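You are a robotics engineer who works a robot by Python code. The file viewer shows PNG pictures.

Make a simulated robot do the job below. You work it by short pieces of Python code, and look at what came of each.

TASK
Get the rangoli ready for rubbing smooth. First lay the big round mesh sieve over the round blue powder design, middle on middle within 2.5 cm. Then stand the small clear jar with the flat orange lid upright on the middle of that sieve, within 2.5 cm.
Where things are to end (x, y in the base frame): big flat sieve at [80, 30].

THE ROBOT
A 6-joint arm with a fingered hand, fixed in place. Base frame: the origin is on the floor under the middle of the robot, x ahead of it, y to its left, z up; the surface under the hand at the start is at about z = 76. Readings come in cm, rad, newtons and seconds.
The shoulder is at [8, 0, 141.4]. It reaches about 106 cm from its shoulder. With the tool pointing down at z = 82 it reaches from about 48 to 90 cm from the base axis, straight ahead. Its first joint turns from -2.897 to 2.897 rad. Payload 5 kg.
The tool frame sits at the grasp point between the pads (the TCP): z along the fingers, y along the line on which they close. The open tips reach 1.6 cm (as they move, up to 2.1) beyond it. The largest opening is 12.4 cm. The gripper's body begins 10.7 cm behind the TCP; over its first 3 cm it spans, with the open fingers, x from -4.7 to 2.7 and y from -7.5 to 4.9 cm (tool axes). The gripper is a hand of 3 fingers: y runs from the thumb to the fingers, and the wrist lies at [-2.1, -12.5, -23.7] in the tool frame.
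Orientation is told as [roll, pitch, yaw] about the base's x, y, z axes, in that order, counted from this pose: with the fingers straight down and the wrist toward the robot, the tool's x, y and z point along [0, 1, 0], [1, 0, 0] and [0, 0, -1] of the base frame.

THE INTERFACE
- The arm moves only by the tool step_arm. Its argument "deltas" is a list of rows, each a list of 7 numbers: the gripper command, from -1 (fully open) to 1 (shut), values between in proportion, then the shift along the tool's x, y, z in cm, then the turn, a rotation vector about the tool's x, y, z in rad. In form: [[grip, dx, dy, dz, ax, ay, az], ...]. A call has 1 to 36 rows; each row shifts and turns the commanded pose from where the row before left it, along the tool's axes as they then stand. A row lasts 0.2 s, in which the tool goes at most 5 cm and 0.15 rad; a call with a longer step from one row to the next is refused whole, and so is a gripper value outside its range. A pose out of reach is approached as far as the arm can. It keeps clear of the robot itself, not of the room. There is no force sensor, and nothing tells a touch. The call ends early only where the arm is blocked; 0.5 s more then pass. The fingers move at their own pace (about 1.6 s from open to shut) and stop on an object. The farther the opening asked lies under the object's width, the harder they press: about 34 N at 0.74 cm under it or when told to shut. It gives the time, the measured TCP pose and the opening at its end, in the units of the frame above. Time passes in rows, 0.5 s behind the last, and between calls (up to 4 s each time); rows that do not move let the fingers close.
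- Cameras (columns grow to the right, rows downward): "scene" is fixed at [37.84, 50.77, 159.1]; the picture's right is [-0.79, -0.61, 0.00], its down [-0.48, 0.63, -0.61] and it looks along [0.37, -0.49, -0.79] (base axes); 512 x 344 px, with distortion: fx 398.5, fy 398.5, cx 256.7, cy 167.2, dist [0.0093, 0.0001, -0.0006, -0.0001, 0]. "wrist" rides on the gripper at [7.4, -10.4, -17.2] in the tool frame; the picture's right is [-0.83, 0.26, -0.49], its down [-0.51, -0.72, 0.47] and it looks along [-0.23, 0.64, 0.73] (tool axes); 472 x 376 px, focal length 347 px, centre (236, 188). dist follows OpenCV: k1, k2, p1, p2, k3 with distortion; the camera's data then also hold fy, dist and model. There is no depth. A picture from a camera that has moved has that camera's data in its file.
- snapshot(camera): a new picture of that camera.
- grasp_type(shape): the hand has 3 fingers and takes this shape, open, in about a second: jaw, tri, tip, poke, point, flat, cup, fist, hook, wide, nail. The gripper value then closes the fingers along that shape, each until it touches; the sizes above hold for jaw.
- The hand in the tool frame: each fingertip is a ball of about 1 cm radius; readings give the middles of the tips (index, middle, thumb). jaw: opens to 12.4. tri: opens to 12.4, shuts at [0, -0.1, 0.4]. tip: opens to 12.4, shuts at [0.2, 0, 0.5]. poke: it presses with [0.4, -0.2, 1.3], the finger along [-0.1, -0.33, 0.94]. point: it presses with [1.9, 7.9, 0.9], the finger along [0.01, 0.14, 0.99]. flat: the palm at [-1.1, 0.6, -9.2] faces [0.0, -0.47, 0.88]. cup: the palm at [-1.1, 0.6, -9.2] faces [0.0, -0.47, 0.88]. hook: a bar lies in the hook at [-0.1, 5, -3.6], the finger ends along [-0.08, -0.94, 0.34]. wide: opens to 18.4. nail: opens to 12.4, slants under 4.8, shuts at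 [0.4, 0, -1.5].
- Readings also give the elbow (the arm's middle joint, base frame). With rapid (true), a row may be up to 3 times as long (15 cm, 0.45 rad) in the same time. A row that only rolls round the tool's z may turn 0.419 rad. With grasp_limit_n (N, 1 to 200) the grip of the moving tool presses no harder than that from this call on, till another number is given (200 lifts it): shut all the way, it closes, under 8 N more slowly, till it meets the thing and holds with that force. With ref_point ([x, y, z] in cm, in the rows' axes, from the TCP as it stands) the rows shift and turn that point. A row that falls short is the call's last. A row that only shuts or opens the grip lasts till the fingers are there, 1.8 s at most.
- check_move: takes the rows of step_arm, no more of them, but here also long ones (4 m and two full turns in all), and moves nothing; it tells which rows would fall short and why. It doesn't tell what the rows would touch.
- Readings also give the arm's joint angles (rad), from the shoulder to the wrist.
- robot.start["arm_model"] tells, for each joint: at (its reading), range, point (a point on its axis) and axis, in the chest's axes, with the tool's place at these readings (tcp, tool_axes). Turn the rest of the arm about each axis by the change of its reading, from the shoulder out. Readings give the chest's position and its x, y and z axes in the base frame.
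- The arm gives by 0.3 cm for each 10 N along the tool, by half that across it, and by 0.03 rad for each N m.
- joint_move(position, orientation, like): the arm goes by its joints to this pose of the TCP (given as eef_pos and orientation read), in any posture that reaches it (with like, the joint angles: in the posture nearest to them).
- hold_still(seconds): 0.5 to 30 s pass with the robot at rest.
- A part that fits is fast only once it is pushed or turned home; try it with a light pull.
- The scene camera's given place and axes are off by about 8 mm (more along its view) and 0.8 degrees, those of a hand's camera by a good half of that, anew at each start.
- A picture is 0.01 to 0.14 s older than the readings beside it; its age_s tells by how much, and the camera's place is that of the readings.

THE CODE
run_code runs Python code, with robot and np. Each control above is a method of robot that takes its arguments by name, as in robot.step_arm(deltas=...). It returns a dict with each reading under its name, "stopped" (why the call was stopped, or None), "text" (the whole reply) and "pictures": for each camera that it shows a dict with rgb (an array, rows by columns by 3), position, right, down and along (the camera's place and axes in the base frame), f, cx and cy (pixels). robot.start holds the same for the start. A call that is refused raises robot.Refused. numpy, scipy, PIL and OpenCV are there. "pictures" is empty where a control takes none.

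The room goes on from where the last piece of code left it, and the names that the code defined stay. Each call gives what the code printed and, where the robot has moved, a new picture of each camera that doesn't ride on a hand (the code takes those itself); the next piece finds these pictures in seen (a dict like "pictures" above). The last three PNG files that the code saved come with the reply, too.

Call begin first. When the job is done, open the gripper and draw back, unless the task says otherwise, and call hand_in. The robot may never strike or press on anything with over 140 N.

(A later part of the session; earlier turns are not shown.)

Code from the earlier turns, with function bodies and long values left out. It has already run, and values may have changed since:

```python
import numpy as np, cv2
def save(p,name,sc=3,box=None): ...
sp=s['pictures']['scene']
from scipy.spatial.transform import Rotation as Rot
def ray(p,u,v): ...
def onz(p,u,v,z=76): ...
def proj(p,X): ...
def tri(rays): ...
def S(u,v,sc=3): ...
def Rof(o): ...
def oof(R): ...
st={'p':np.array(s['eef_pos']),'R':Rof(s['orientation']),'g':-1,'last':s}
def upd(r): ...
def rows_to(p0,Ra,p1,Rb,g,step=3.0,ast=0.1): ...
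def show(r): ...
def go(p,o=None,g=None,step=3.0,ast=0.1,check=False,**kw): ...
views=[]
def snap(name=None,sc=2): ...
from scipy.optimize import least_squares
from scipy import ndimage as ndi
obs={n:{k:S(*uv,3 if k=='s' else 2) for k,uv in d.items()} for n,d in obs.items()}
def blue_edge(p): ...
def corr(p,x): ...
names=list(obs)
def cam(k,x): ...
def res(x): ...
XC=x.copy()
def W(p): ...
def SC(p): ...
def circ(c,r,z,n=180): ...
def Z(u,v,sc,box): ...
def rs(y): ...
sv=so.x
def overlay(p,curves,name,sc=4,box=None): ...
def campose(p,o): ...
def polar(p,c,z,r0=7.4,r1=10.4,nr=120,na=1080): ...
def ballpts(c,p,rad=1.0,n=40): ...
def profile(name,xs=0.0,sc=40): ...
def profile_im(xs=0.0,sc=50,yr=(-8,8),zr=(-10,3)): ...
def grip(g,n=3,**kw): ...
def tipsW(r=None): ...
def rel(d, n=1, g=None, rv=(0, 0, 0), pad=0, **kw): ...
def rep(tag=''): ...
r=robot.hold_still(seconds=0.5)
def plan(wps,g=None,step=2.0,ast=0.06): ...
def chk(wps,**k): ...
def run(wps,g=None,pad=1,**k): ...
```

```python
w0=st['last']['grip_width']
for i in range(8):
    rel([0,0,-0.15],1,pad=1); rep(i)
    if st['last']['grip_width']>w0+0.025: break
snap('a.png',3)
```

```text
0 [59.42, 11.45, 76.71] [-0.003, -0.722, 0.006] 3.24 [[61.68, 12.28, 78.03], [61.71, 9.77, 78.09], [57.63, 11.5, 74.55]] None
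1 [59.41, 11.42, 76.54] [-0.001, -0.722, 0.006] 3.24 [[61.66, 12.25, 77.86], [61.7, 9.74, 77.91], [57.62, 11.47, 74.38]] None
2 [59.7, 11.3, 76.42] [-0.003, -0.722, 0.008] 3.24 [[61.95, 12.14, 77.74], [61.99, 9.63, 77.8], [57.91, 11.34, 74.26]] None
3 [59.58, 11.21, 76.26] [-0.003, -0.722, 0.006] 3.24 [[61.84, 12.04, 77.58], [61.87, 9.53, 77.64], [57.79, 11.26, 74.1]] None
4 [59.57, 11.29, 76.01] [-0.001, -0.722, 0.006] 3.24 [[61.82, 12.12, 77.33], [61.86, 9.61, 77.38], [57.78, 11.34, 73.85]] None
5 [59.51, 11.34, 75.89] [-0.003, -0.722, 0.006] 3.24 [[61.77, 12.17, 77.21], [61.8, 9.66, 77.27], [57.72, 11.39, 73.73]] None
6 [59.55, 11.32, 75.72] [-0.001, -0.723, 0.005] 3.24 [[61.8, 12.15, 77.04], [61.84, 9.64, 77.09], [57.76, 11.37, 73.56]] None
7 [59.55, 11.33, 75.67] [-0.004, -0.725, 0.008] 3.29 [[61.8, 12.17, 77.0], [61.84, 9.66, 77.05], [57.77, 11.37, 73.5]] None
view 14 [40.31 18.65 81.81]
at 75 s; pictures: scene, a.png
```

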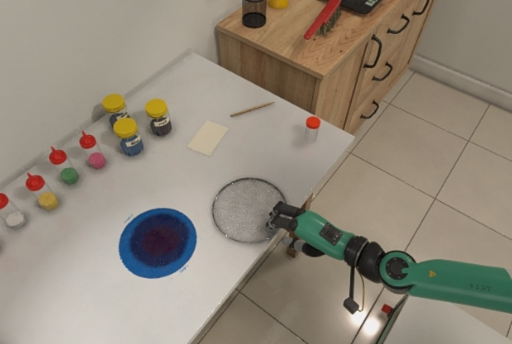

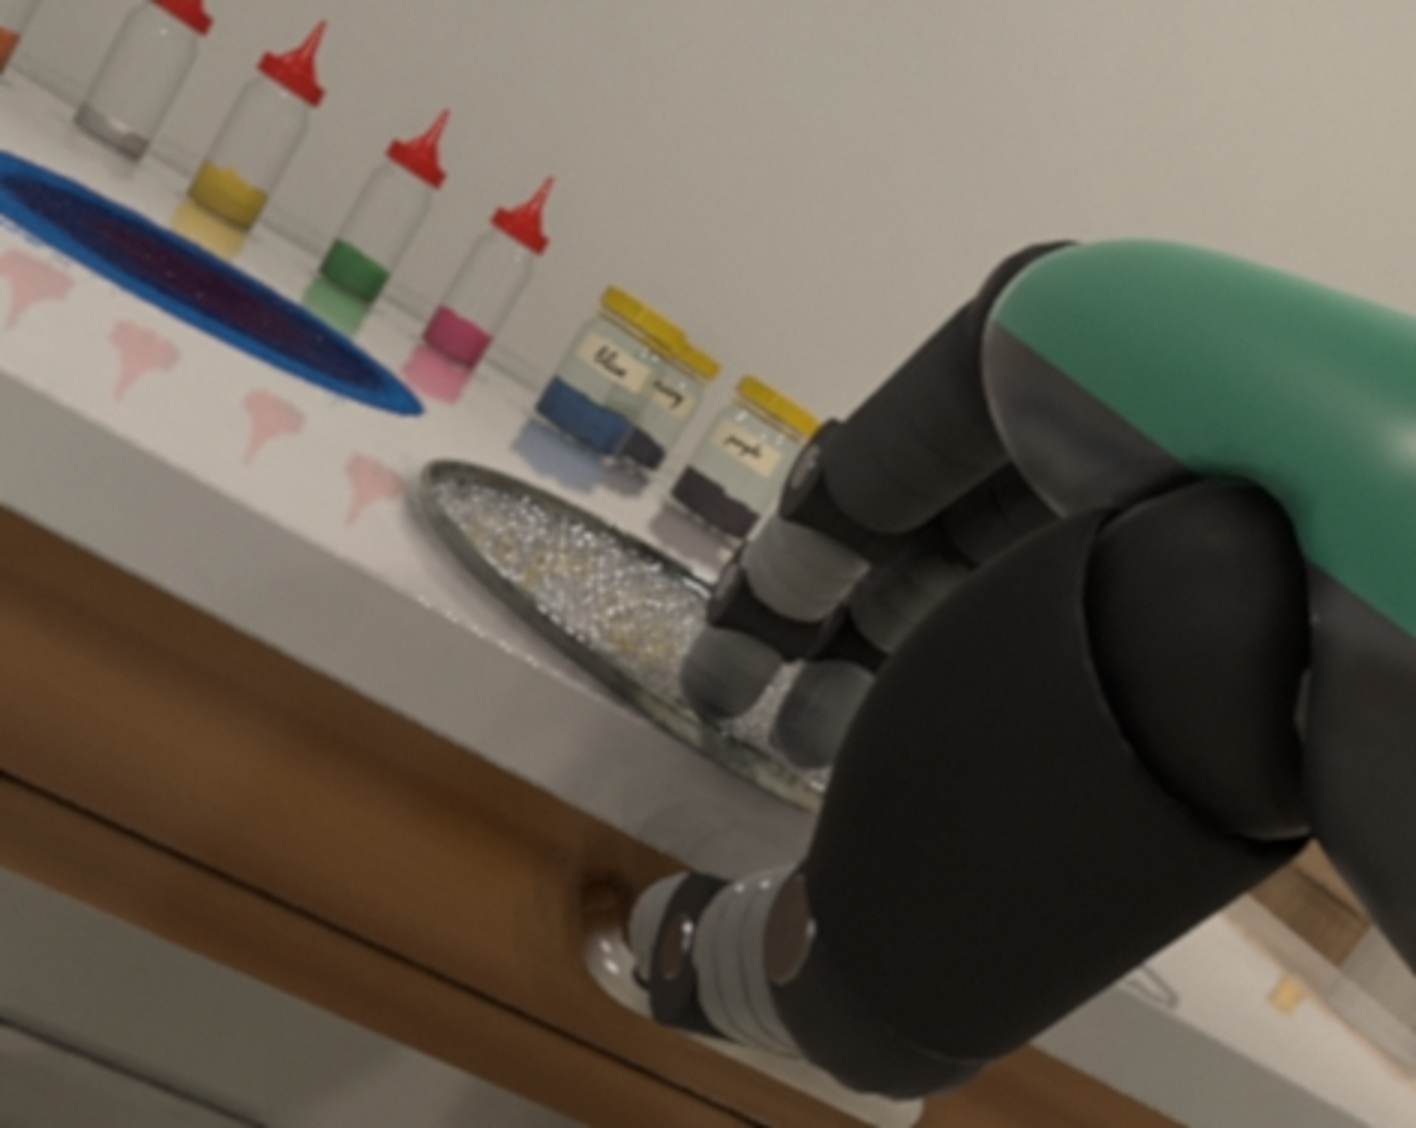

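```python
rel([0,0,0.25],1,pad=1); rep()
rel([-2.0,0,0],8,pad=1); rep()
v=snap()
overlay(W(v),[circ(sv,8.85,76.5,90),circ(sv[:2]+[-1.15,0],8.85,76.5,90)],'a.png',5,(100,120,330,350))
s2=SC(robot.snapshot(camera='scene')['pictures']['scene'])
overlay(s2,[circ(sv,8.85,76.5,45),circ(sv[:2]+[-1.15,0],8.85,76.5,45)],'b.png',9,(200,165,320,265))
```

```text
[59.58, 11.36, 75.9] [-0.006, -0.722, 0.007] 3.29 [[61.84, 12.19, 77.22], [61.87, 9.68, 77.28], [57.79, 11.4, 73.74]] None
 [57.52, 11.39, 75.83] [-0.004, -0.722, 0.006] 3.44 [[59.79, 12.21, 77.31], [59.81, 9.71, 77.21], [55.73, 11.44, 73.67]] None
view 15 [38.34 18.74 82.  ]
at 77 s; pictures: scene, a.png, b.png
```

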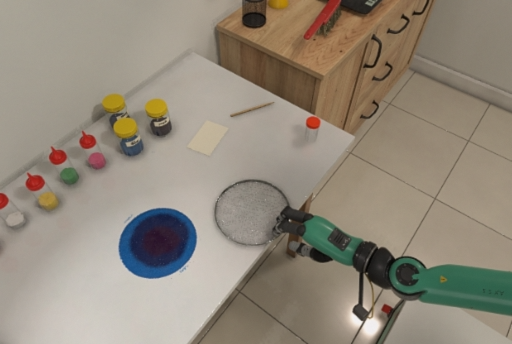

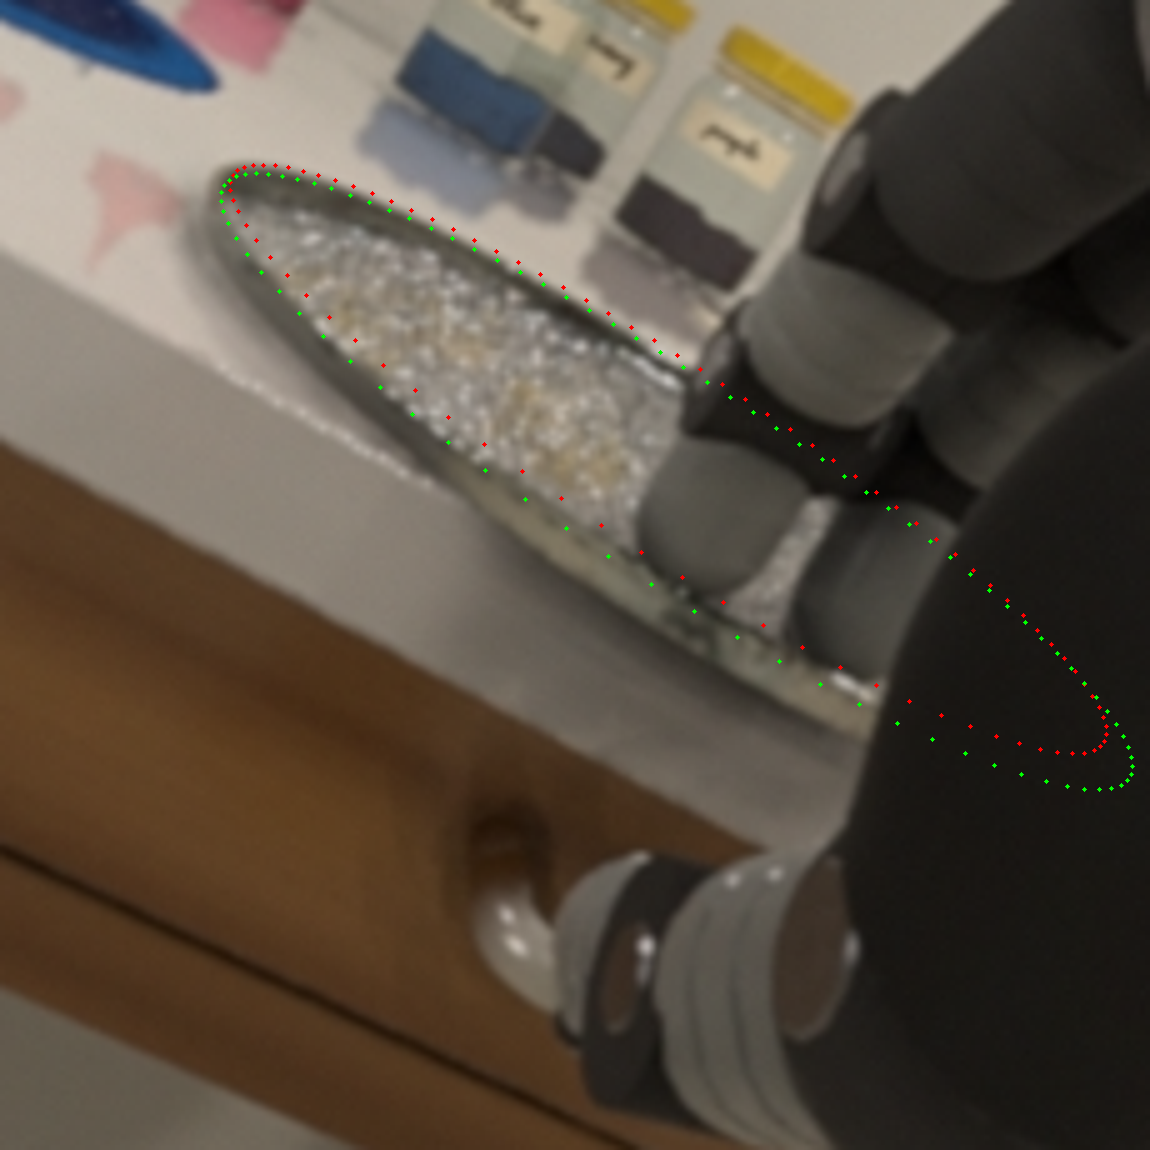

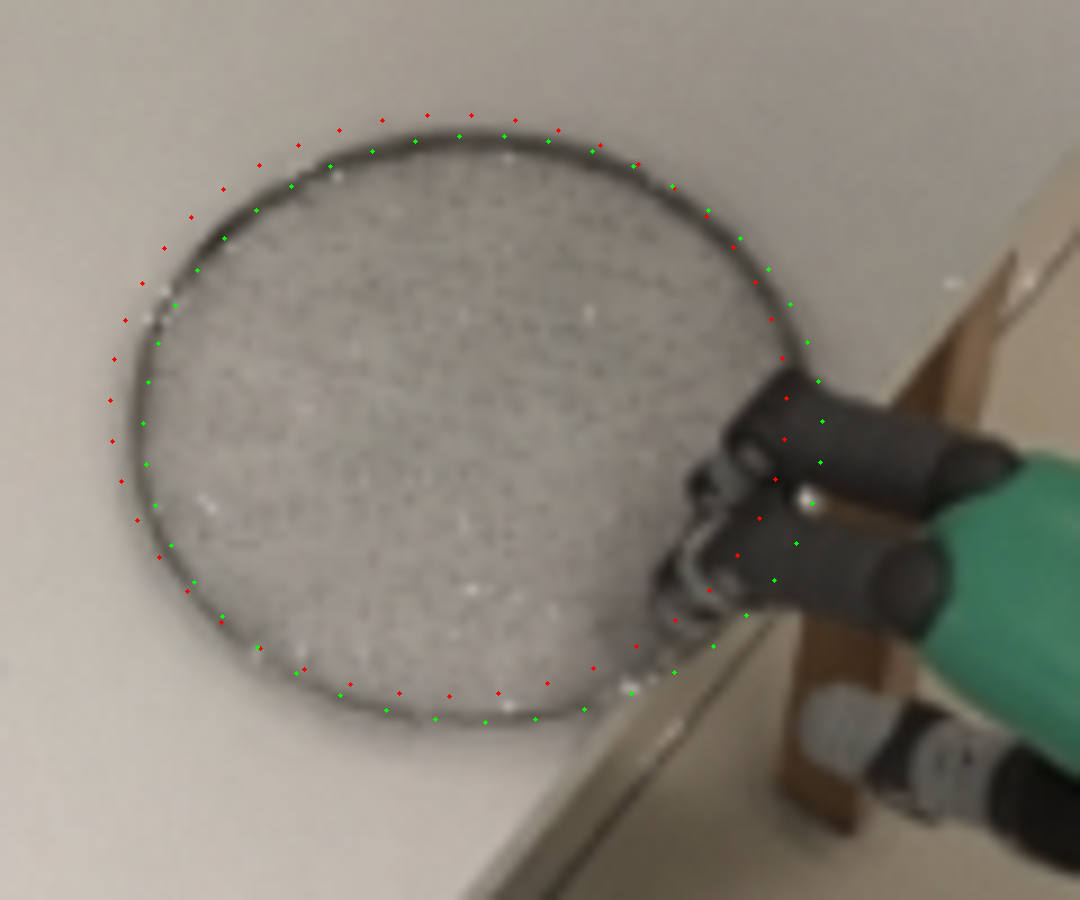

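```python
r=robot.step_arm(deltas=[[0.45,0,0.5,0,0,0,0]]*3+[[0.45,0,0,0,0,0,0]]); upd(r); rep()
for g in (0.6,0.72,0.82):
    grip(g,2); rep()
v=snap()
save(v,'a.png',5,(100,120,330,350))
```

```text
[58.64, 11.52, 76.89] [-0.001, -0.722, 0.007] 3.25 [[60.99, 12.34, 78.27], [60.93, 9.85, 78.26], [56.85, 11.57, 74.73]] None
0.6 2.38 [[0.75, 1.9, 0.41], [-1.51, 2.26, 0.53], [-0.02, -1.93, 0.32]] [58.63, 11.52, 76.89] [-0.003, -0.722, 0.007] None
 [58.63, 11.52, 76.89] [-0.003, -0.722, 0.007] 2.38 [[60.32, 12.28, 77.84], [60.68, 10.02, 77.99], [57.39, 11.49, 75.37]] None
0.72 1.72 [[0.83, 1.86, 0.5], [-1.66, 1.81, 0.47], [0.01, -1.8, 0.31]] [58.63, 11.52, 76.89] [-0.003, -0.722, 0.007] None
 [58.63, 11.52, 76.89] [-0.003, -0.722, 0.007] 1.72 [[60.35, 12.36, 77.74], [60.31, 9.87, 77.74], [57.48, 11.52, 75.47]] None
0.82 0.95 [[0.84, 1.67, 0.63], [-1.68, 1.56, 0.57], [0.02, -1.69, 0.39]] [58.63, 11.53, 76.88] [-0.003, -0.722, 0.007] None
 [58.63, 11.53, 76.88] [-0.003, -0.722, 0.007] 0.95 [[60.3, 12.38, 77.51], [60.19, 9.86, 77.49], [57.62, 11.54, 75.47]] None
view 16 [39.49 18.73 82.95]
at 82 s; pictures: scene, a.png
```

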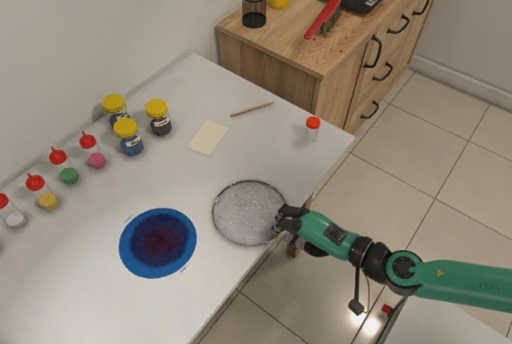

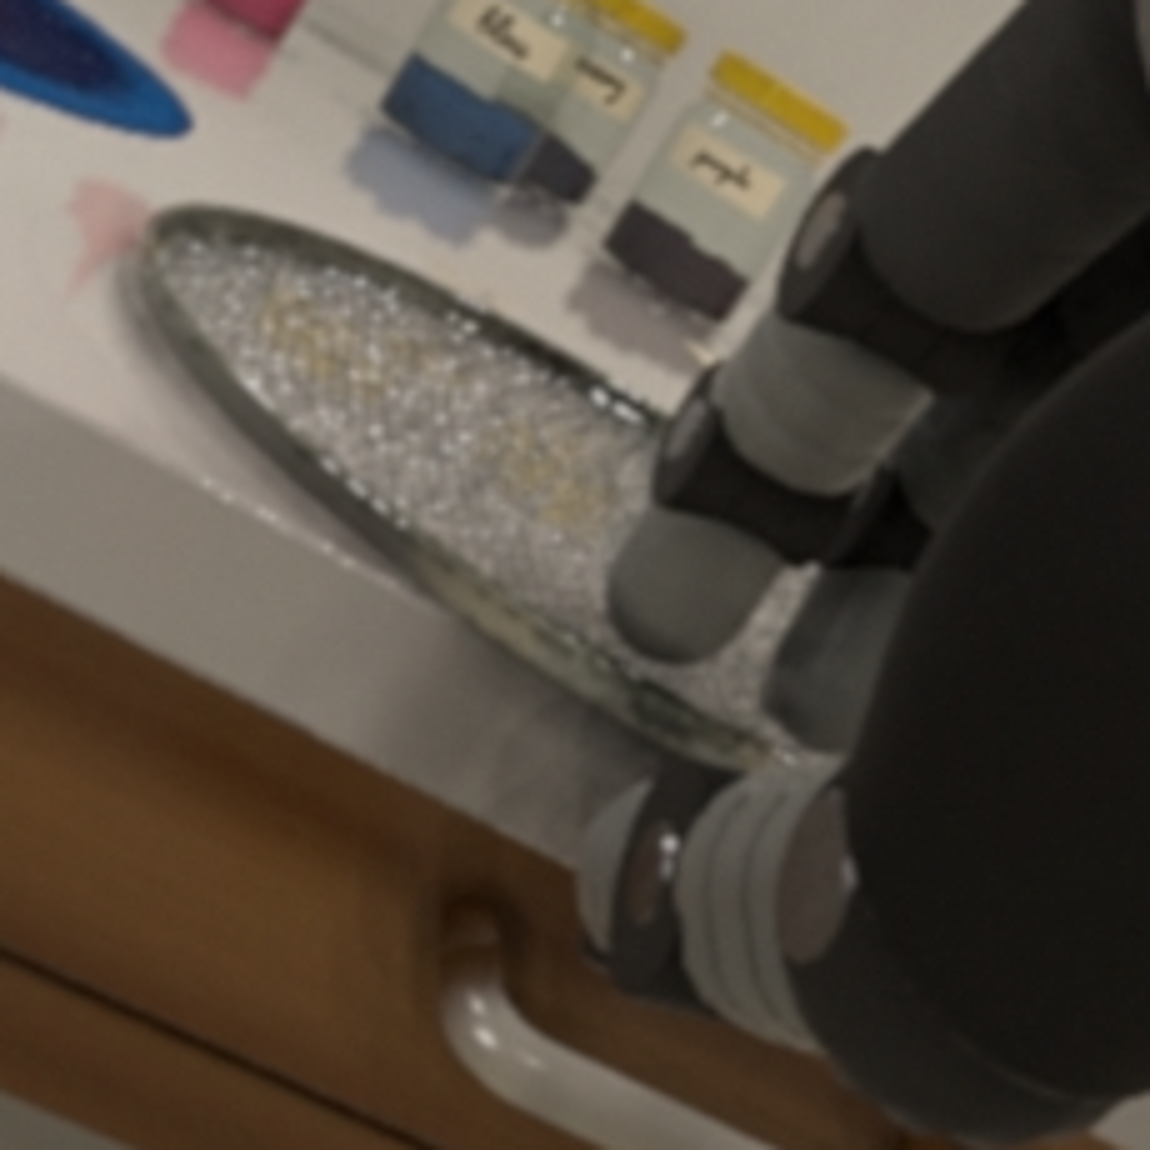

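```python
s2=SC(robot.snapshot(camera='scene')['pictures']['scene'])
overlay(s2,[circ(sv,8.85,76.5,45),circ(sv[:2]+[-1.0,0],8.85,76.5,45),circ(sv[:2]+[-0.5,0.6],8.85,76.5,45)],'b.png',9,(200,165,320,265))
overlay(W(v),[circ(sv,8.85,76.5,90),circ(sv[:2]+[-1.0,0],8.85,76.5,90),circ(sv[:2]+[-0.5,0.6],8.85,76.5,90)],'a.png',5,(100,120,330,350))
r=robot.hold_still(seconds=0.5); upd(r); rep()
```

```text
[58.64, 11.52, 76.89] [-0.003, -0.722, 0.007] 1.08 [[60.08, 12.48, 77.43], [60.09, 9.95, 77.45], [57.57, 11.51, 75.46]] None
at 83 s; pictures: scene, b.png, a.png
```

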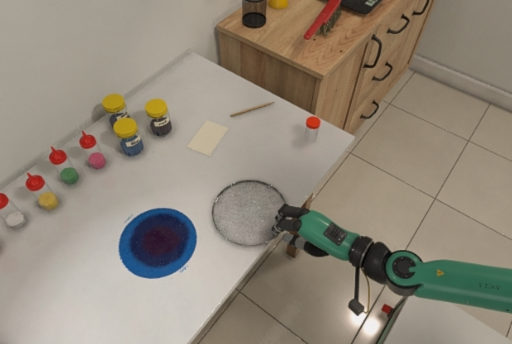

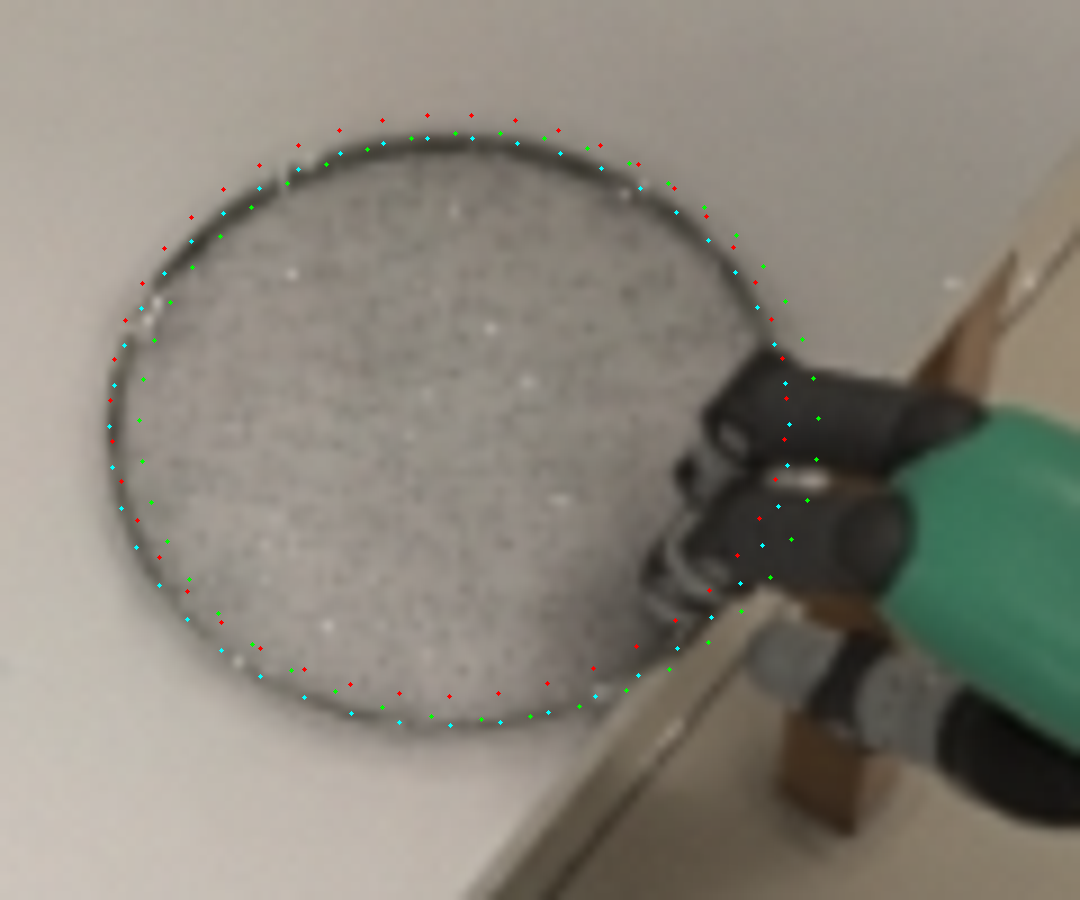

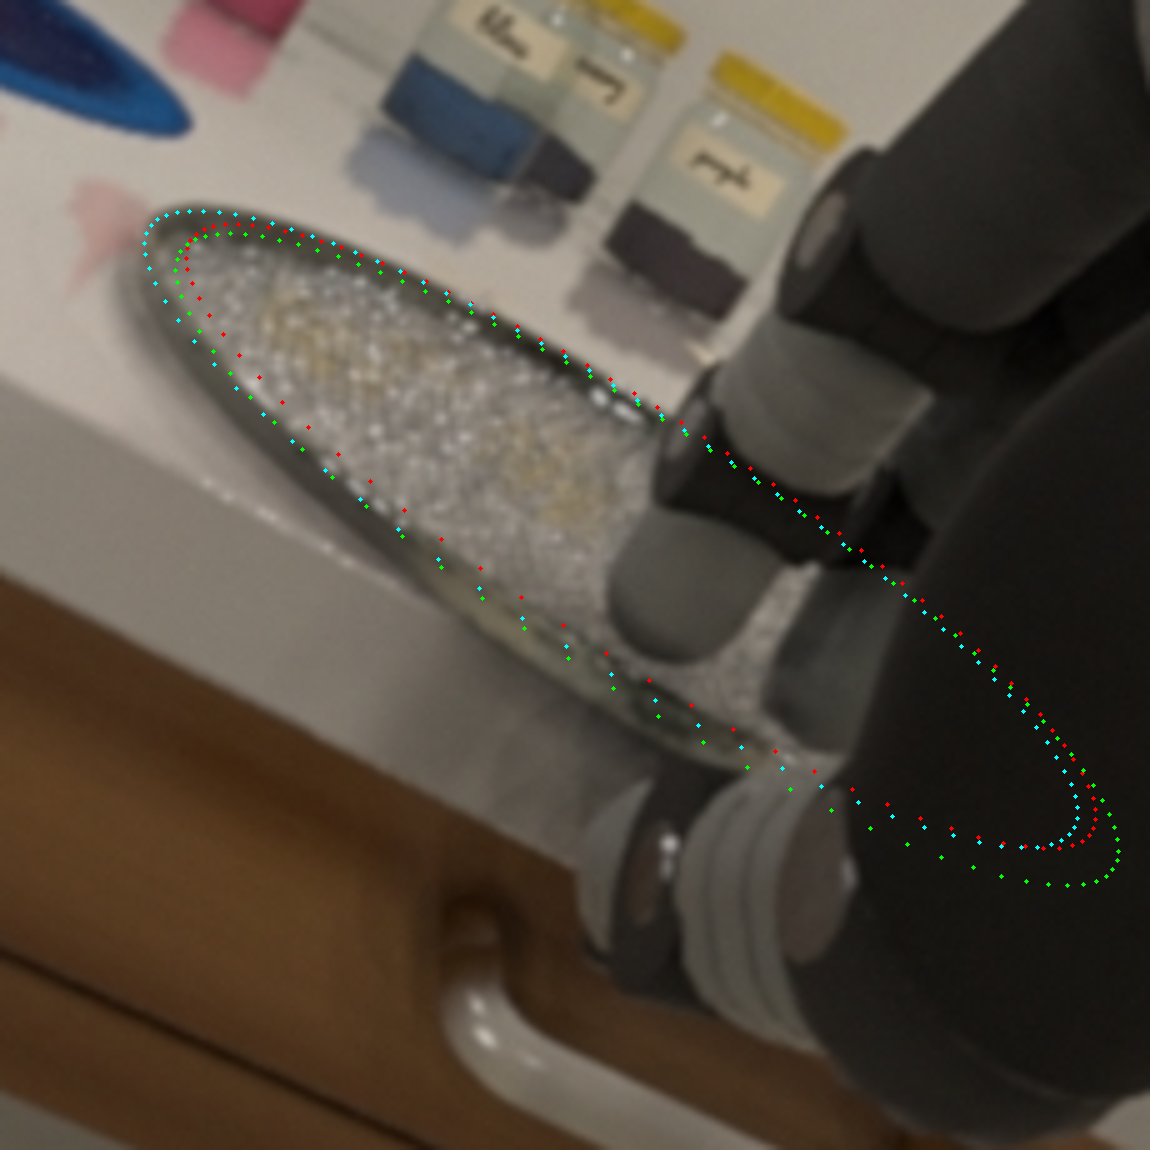

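```python
rel([0.5,0.2,-0.12],3,pad=1); rep()
grip(1,5); rep()
r=robot.hold_still(seconds=0.5); upd(r); rep(); print(r['fingertips'])
v=snap()
overlay(W(v),[circ(sv[:2]+[-0.5,0.6],8.85,76.5,90)],'a.png',5,(100,120,330,350))
```

```text
[59.04, 11.62, 76.63] [-0.003, -0.722, 0.007] 1.05 [[60.48, 12.58, 77.17], [60.49, 10.05, 77.19], [57.97, 11.61, 75.2]] None
1 0.0 [[0.93, 0.86, 0.5], [-1.66, 0.82, 0.5], [-0.04, -0.8, 0.22]] [59.02, 11.54, 76.79] [-0.007, -0.725, 0.009] None
 [59.02, 11.54, 76.79] [-0.007, -0.725, 0.009] 0.0 [[59.99, 12.48, 76.98], [59.97, 9.89, 76.97], [58.57, 11.49, 76.1]] None
 [59.01, 11.53, 76.81] [-0.004, -0.726, 0.007] 0.0 [[59.98, 12.46, 77.0], [59.96, 9.87, 76.99], [58.56, 11.49, 76.11]] None
[[0.93, 0.86, 0.5], [-1.66, 0.82, 0.5], [-0.04, -0.8, 0.22]]
view 17 [39.82 18.86 82.94]
at 85 s; pictures: scene, a.png
```

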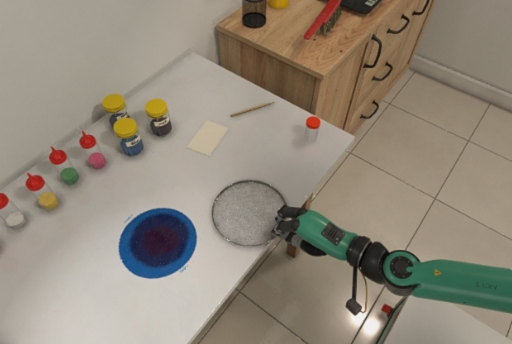

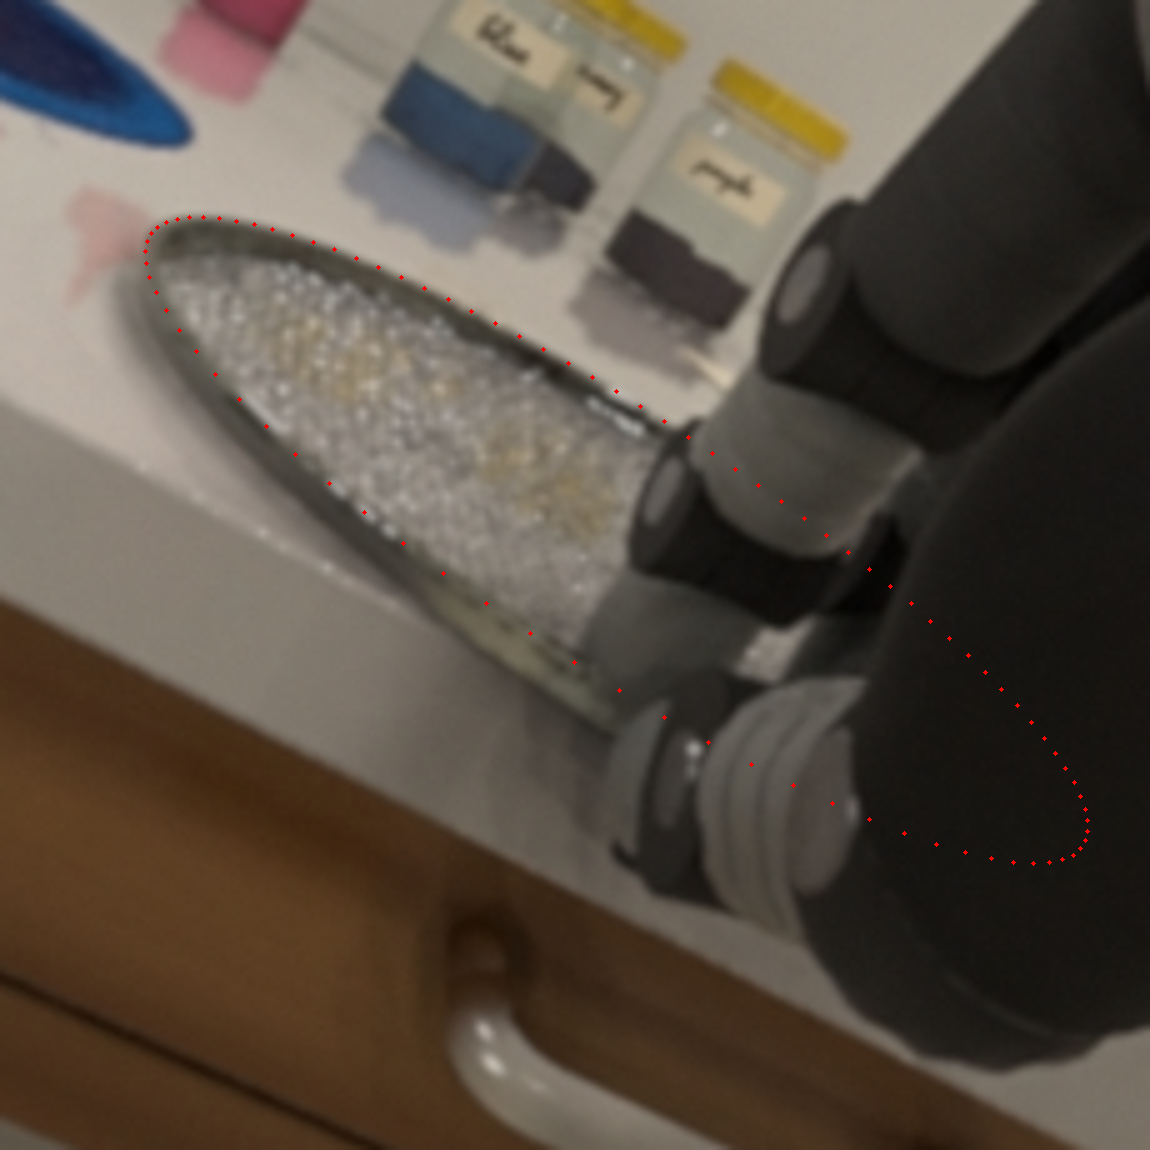

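```python
rel([0.2,0,1.5],6,pad=1); rep(); print(st['last']['fingertips'])
v=snap()
overlay(W(v),[circ(sv[:2]+[-0.3,0.6],8.85,76.5,90),circ(sv[:2]+[-0.3,0.6],8.85,77.85,90)],'a.png',5,(100,120,330,350))
```

```text
[59.13, 11.75, 78.33] [-0.004, -0.722, 0.007] 0.0 [[59.77, 12.58, 78.38], [59.59, 10.23, 78.39], [59.05, 11.64, 78.3]] None
[[0.83, 0.52, 0.39], [-1.52, 0.38, 0.26], [-0.11, -0.08, -0.03]]
view 18 [40.03 19.01 84.35]
at 87 s; pictures: scene, a.png
```

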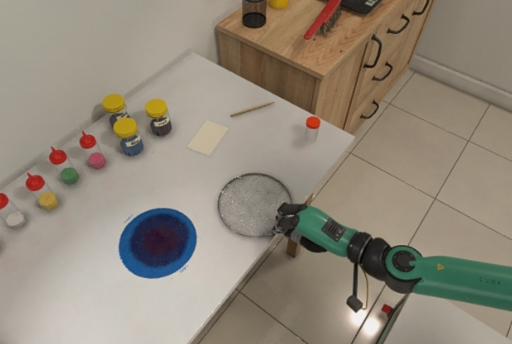

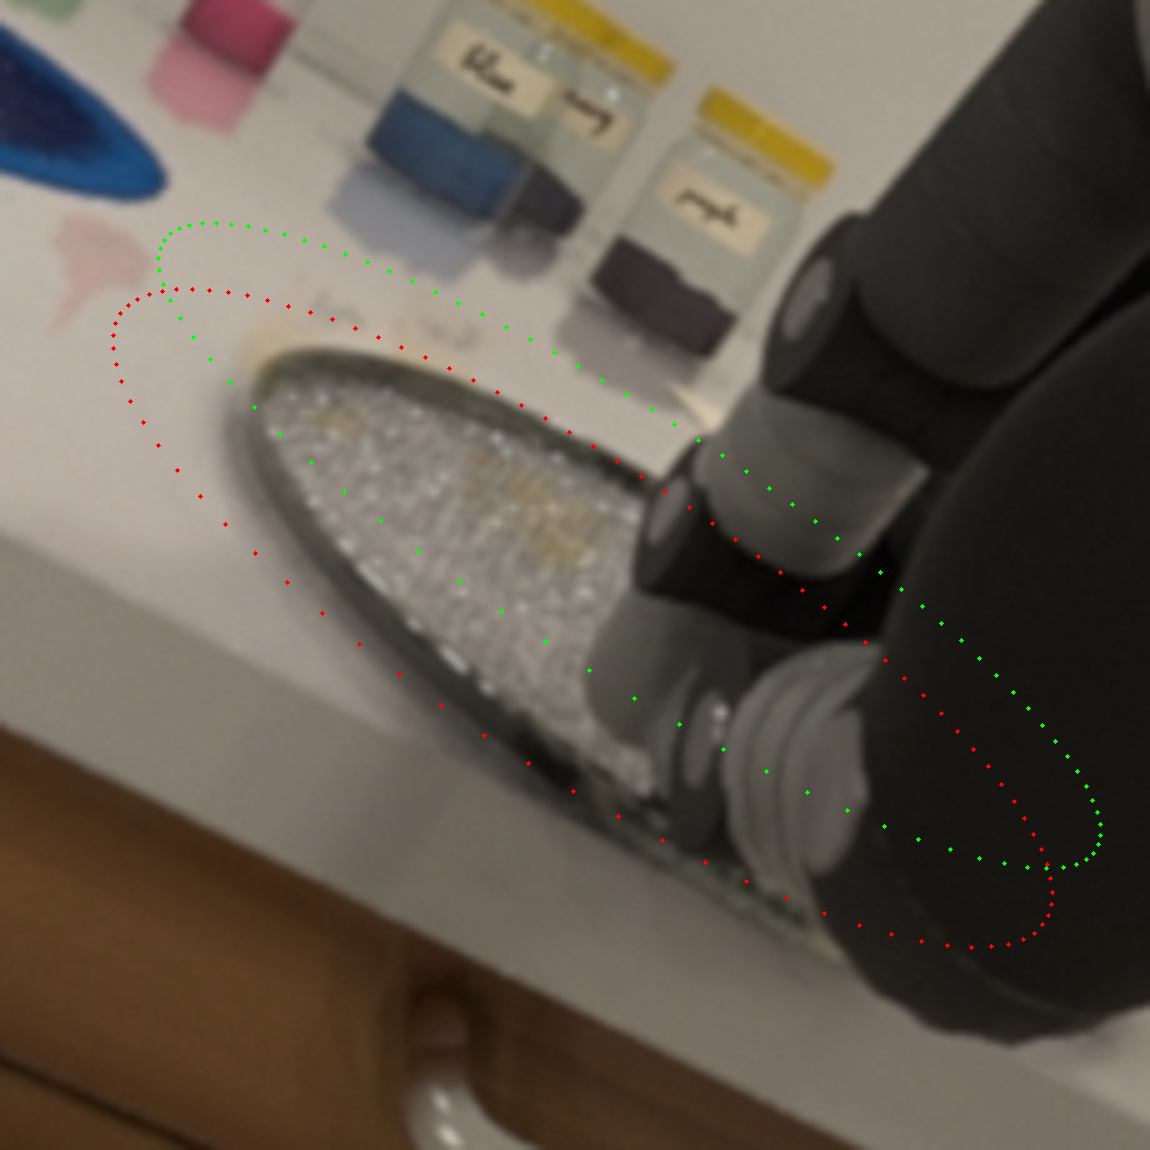

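```python
from scipy.optimize import minimize
def ring_score(p,c,z=76.35,r=8.7,Rm=np.eye(3)):
    g=p.get('gray')
    if g is None: g=p['gray']=p['rgb'].astype(np.float32).mean(2)
    def sm(rr):
        X=circ([0,0],rr,0,180)@Rm.T+[c[0],c[1],z]
        uv=proj(p,X); return ndi.map_coordinates(g,[uv[:,1],uv[:,0]],order=1,mode='nearest')
    a=np.minimum(sm(r-0.6),sm(r+0.6))-sm(r)
    return np.clip(a,-5,40).mean()
def find_sieve(p,c0,rad=3,z=76.35):
    best=max(((ring_score(p,(c0[0]+dx,c0[1]+dy),z),c0[0]+dx,c0[1]+dy) for dx in np.arange(-rad,rad+.01,.25) for dy in np.arange(-rad,rad+.01,.25)))
    o=minimize(lambda c:-ring_score(p,c,z),best[1:],method='Nelder-Mead',options=dict(xatol=.01,initial_simplex=np.array(best[1:])+[[0,0],[.15,0],[0,.15]]))
    return o.x,-o.fun
def scene(): return SC(robot.snapshot(camera='scene')['pictures']['scene'])
print('start',find_sieve(SC(sp),sv))
s2=scene(); c,scv=find_sieve(s2,sv); print('now',c,scv)
overlay(s2,[circ(c,8.85,76.5,45)],'b.png',9,(200,160,320,260))
def Rflip(al,yaw=0):
    z=np.array([np.cos(al),0,-np.sin(al)]); y=np.array([-np.sin(al),0,-np.cos(al)])
    return Rot.from_euler('z',yaw).as_matrix()@np.c_[np.cross(y,z),y,z]
def chk_long(wps,g=0):
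    p,R=st['p'].copy(),st['R'].copy(); rows=[]
    for q,Rb in wps:
        q=np.array(q,float); Rb=Rof(Rb) if np.ndim(Rb)==1 else Rb
        rows.append([g,*map(float,R.T@(q-p)),*map(float,Rot.from_matrix(R.T@Rb).as_rotvec())]); p,R=q,Rb
    print(robot.check_move(deltas=rows)['text'])
print(oof(Rflip(0.35)))
for sgn in (1,-1):
    print(sgn)
    chk_long([([61,11,83],[0,-0.5,0]),([66,12,95],[0,-0.65,0]),([66,12,95],Rot.from_euler('x',sgn*1.5).as_matrix()@Rof([0,-0.9,0])),([66,12,92],Rflip(0.35)),([58,9.5,84],Rflip(0.35)),([57.5,9.5,76],Rflip(0.35)),([60,10,82],Rflip(0.35)),([71.5,30,82],Rflip(0.35)),([71.5,30,78],Rflip(0.5)),([70,30,78],Rflip(1.1))])
```

```text
start (array([68.543, 11.171]), np.float64(24.94347381591797))
now [68.475  9.277] 23.911048889160156
[0.    1.221 3.142]
1
would fall short: row 3, 4, 5, 6, 7, 8, 9, 10 (row 3: joint 6 at its end (1 is at the shoulder); short by 0.1 cm and 0.122 rad; no clear posture reaches the last pose from here; it does with the tool turned by [0.0, -0.524, 0.0] rad about the base axes)
fingertips at the last pose, as now bent (base frame): [[69.9, 29.0, 77.3], [70.0, 31.3, 77.5], [70.3, 29.9, 78.0]]
-1
every row is in reach
fingertips at the last pose, as now bent (base frame): [[69.9, 29.0, 77.3], [70.0, 31.3, 77.5], [70.3, 29.9, 78.0]]
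at 87 s; pictures: scene, b.png
```

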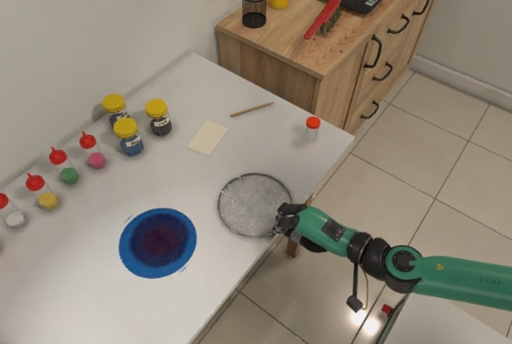

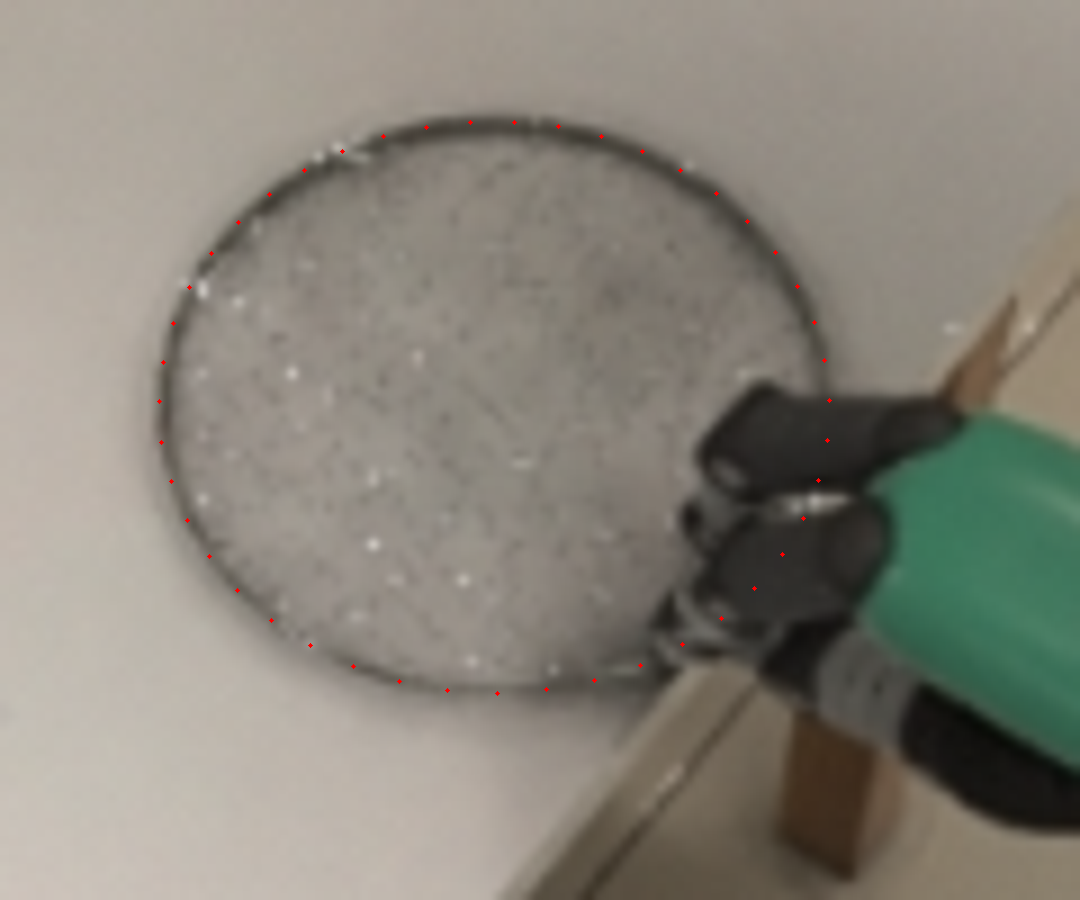

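```python
_Rof=Rof
def plan(wps,g=None,step=2.0,ast=0.06):
    g=st['g'] if g is None else g
    p,R=st['p'].copy(),st['R'].copy(); rows=[]
    for q,o in wps:
        q=np.array(q,float); Rb=Rof(o) if np.ndim(o)==1 else o
        rows+=rows_to(p,R,q,Rb,g,step,ast); p,R=q,Rb
    return rows
run([([61,11.5,83],[0,-0.5,0])],g=1)
run([([66,12,95],[0,-0.65,0])],g=0.2,step=3)
run([([66,12,95],Rot.from_euler('x',-1.5).as_matrix()@Rof([0,-0.9,0])),([66,12,92],Rflip(0.35))],step=3,ast=0.12)
v=snap('a.png')
print(st['last']['text'])
```

```text
[61.2, 11.4, 82.89] [0.003, -0.499, -0.005] 0.0 [[61.72, 12.34, 82.64], [61.65, 9.88, 82.84], [61.12, 11.29, 82.88]] None
q [-0.291, -0.209, 0.0, 1.827, -0.525, -0.553, 0.585]
 [65.94, 11.8, 95.06] [-0.001, -0.645, -0.001] 4.77 [[69.01, 12.58, 96.75], [68.9, 10.28, 96.68], [63.44, 11.81, 92.64]] None
q [-0.283, -0.127, 0.0, 1.988, -0.475, -0.635, 0.471]
 [65.94, 12.21, 91.9] [-0.001, 1.224, -3.14] 4.77 [[65.23, 11.43, 88.47], [65.26, 13.73, 88.59], [67.52, 12.2, 95.0]] None
q [-0.342, 0.079, 0.0, 1.916, -0.183, -1.445, -2.831]
view 19 [ 53.5    4.68 107.78]
t: 96.6
eef_pos: [65.94, 12.21, 91.9]
orientation: [-0.001, 1.224, -3.14]
grip_width: 4.77
shape: jaw
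fingertips: [[0.78, 3.47, 0.5], [-1.52, 3.34, 0.49], [0.01, -3.45, 0.43]]
joint angles: [-0.342, 0.079, 0.0, 1.916, -0.183, -1.445, -2.831]
elbow: [14.87, 2.36, 100.43]
joints allow a turn about the tool's z of: [2.443, -0.349]
chest position: [0.03, -0.07, 141.33]
chest axes: [[1.0, 0.0, 0.0], [0.0, 1.0, 0.0], [0.0, 0.0, 1.0]]
at 97 s; pictures: scene, a.png
```

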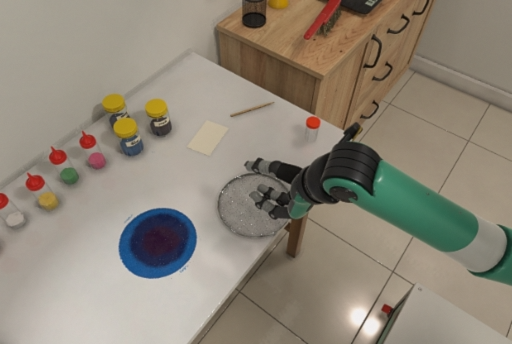

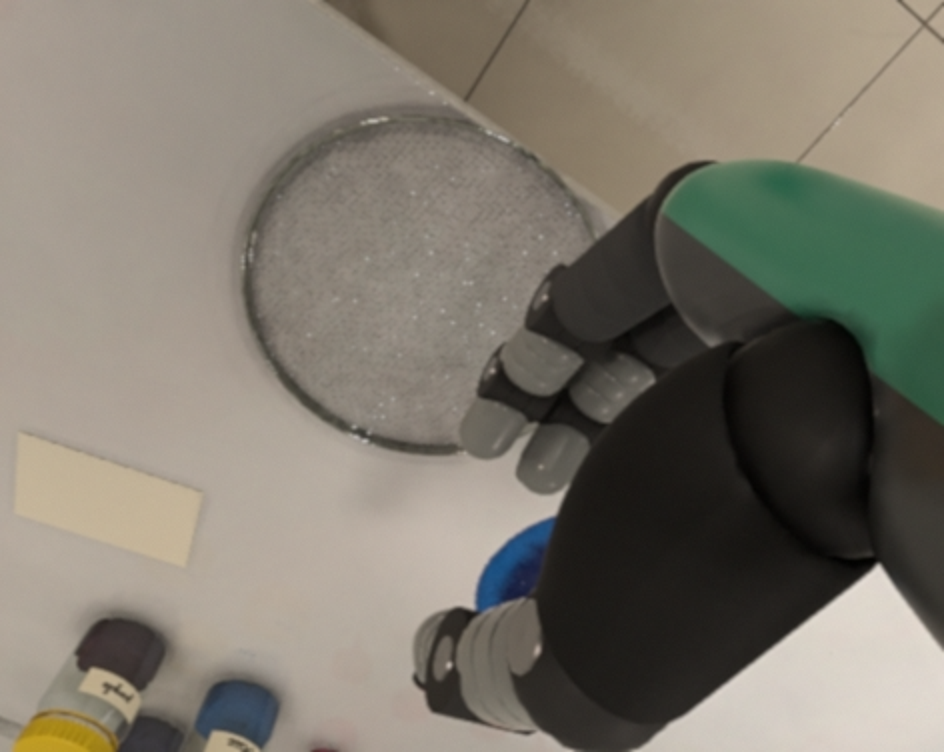

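```python
new={'C':(19,432),'B':(14,513),'A':(186,567),'D':(203,492)}
for n,uv in new.items():
    i=names.index(n); print(n,proj(W(views[19]),XC[16+3*i:19+3*i])[0]-S(*uv,2)); obs[n][19]=S(*uv,2)
obs['pink'][13]=S(545,194,3); obs['green'][13]=S(440,126,3); obs['pink'][12]=S(401,112,3); obs['green'][12]=S(294,41,3)
obs['pink'][6]=S(375,332,3); obs['green'][6]=S(260,261,3); obs['A'][6]=S(547,751,3); obs['D'][6]=S(578,820,3)
def res2(x): return np.r_[res(x),(x[15]-76.03)/0.05]
sol=least_squares(res2,XC,loss='soft_l1'); x=sol.x
print(x[:6],x[6:12],x[12:16],sol.cost)
for i,n in enumerate(names):
    X=x[16+3*i:19+3*i]; print(n,X,{k:np.round(proj(cam(k,x),X)[0]-uv,1).tolist() for k,uv in obs[n].items()})
XC=x.copy()
print(find_sieve(W(views[19]),[68.5,9.2],1),find_sieve(scene(),[68.5,9.2],1))
for u,v in [(330,5),(450,95),(600,205)]: print(onz(W(views[19]),*S(u,v,2),76.0))
```

```text
C [ 7.555 -0.77 ]
B [ 7.605 -2.017]
A [ 5.351 -2.242]
D [ 5.954 -0.766]
[-0.166  0.063  1.102  0.005  0.001  0.009] [ 0.285  0.227  2.512 -0.011  0.01  -0.006] [79.875 29.917  8.443 76.05 ] 19.785134982485637
A [93.769  5.979 76.099] {0: [-0.1, 0.3], 1: [0.5, -0.2], 4: [-0.0, -0.0], 5: [-0.8, -0.2], 's': [-0.2, 0.4], 19: [-0.6, -0.7], 6: [-0.5, -0.0]}
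B [96.083 -4.619 76.087] {0: [0.4, 0.4], 1: [-0.1, -0.5], 's': [-0.3, -0.4], 19: [0.5, -0.4]}
C [89.519 -6.003 76.05 ] {0: [-0.1, -0.2], 1: [0.2, -0.2], 4: [0.8, 0.4], 5: [-0.1, 0.4], 's': [-0.4, 0.5], 19: [0.2, 0.2]}
D [87.195  4.595 76.056] {1: [-0.1, -0.3], 2: [0.7, 0.6], 5: [-0.5, 0.3], 's': [-0.3, 0.1], 19: [-0.0, 0.3], 6: [0.1, 0.1]}
speck [99.565 13.13  76.073] {1: [-0.1, 0.2], 2: [0.1, -0.2], 4: [0.5, 0.6], 's': [-2.1, 1.5]}
pink [107.371  23.792  88.417] {2: [0.4, 1.3], 3: [-0.3, -0.4], 5: [-0.5, -0.7], 's': [-0.0, -0.4], 13: [-0.2, -0.3], 12: [0.6, 0.1], 6: [-0.1, 0.2]}
green [108.95   30.944  88.425] {3: [-0.2, -0.0], 5: [-0.8, -0.7], 's': [0.0, 0.1], 13: [0.1, -0.0], 12: [0.5, 0.3], 6: [0.2, 0.4]}
tip [ 85.187 -22.207  76.3  ] {0: [-0.2, 0.2], 3: [-0.1, -0.7], 's': [1.1, -0.3]}
blunt [91.743 -9.897 76.286] {0: [-0.0, 0.0], 's': [-0.0, -0.0]}
lid [ 69.625 -17.04   82.278] {0: [0.1, 0.1], 4: [0.4, 0.5], 5: [-1.1, -0.5], 's': [0.7, 0.1]}
(array([68.846,  9.022]), np.float64(21.833723068237305)) (array([68.689,  9.05 ]), np.float64(17.87879180908203))
[59.842 -0.908 76.   ]
[59.985  4.887 76.   ]
[60.095 12.95  76.   ]
at 97 s; pictures: none, as the robot has not moved
```

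```python
RF=Rflip(0.35)
chk_long([([57.3,9,88],RF),([57.3,9,75],RF),([59.8,9,75],RF),([59.8,9,72.7],RF),([55.8,9,72.7],RF),([55.8,9,74],RF),([57,9,76.5],RF),([59,9,81],RF)])
```

```text
every row is in reach
fingertips at the last pose, as now bent (base frame): [[58.4, 8.1, 77.7], [58.4, 10.4, 77.7], [60.7, 8.9, 84.2]]
at 97 s; pictures: scene
```

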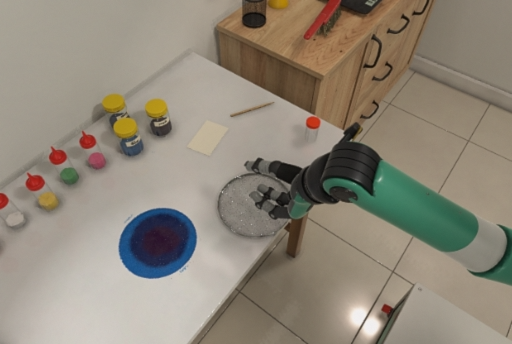

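```python
run([([57.6,9.05,88],RF)],g=-0.2,step=2.5)
run([([57.6,9.05,75],RF)],step=2)
print(st['last']['fingertips'])
run([([59.7,9.05,74.2],RF)],step=0.8)
v=snap('a.png',3)
```

```text
[57.77, 8.94, 88.11] [-0.005, 1.226, 3.141] 7.45 [[56.6, 8.04, 83.51], [56.63, 10.3, 83.48], [59.79, 8.96, 92.53]] None
q [-0.335, -0.157, 0.0, 2.056, -0.183, -1.347, -2.819]
 [57.59, 9.06, 74.96] [0.016, 1.219, -3.125] 7.45 [[56.39, 8.13, 70.38], [56.42, 10.39, 70.33], [59.64, 9.11, 79.36]] None
q [-0.344, -0.173, 0.0, 1.716, -0.222, -1.009, -2.733]
[[0.9, 4.72, 0.45], [-1.36, 4.74, 0.5], [-0.02, -4.84, 0.41]]
 [59.61, 9.05, 74.1] [0.002, 1.216, 3.138] 7.45 [[58.39, 8.15, 69.52], [58.44, 10.41, 69.48], [61.68, 9.06, 78.5]] None
q [-0.323, -0.12, 0.0, 1.646, -0.211, -0.988, -2.745]
view 20 [47.11  1.7  90.02]
at 101 s; pictures: scene, a.png
```

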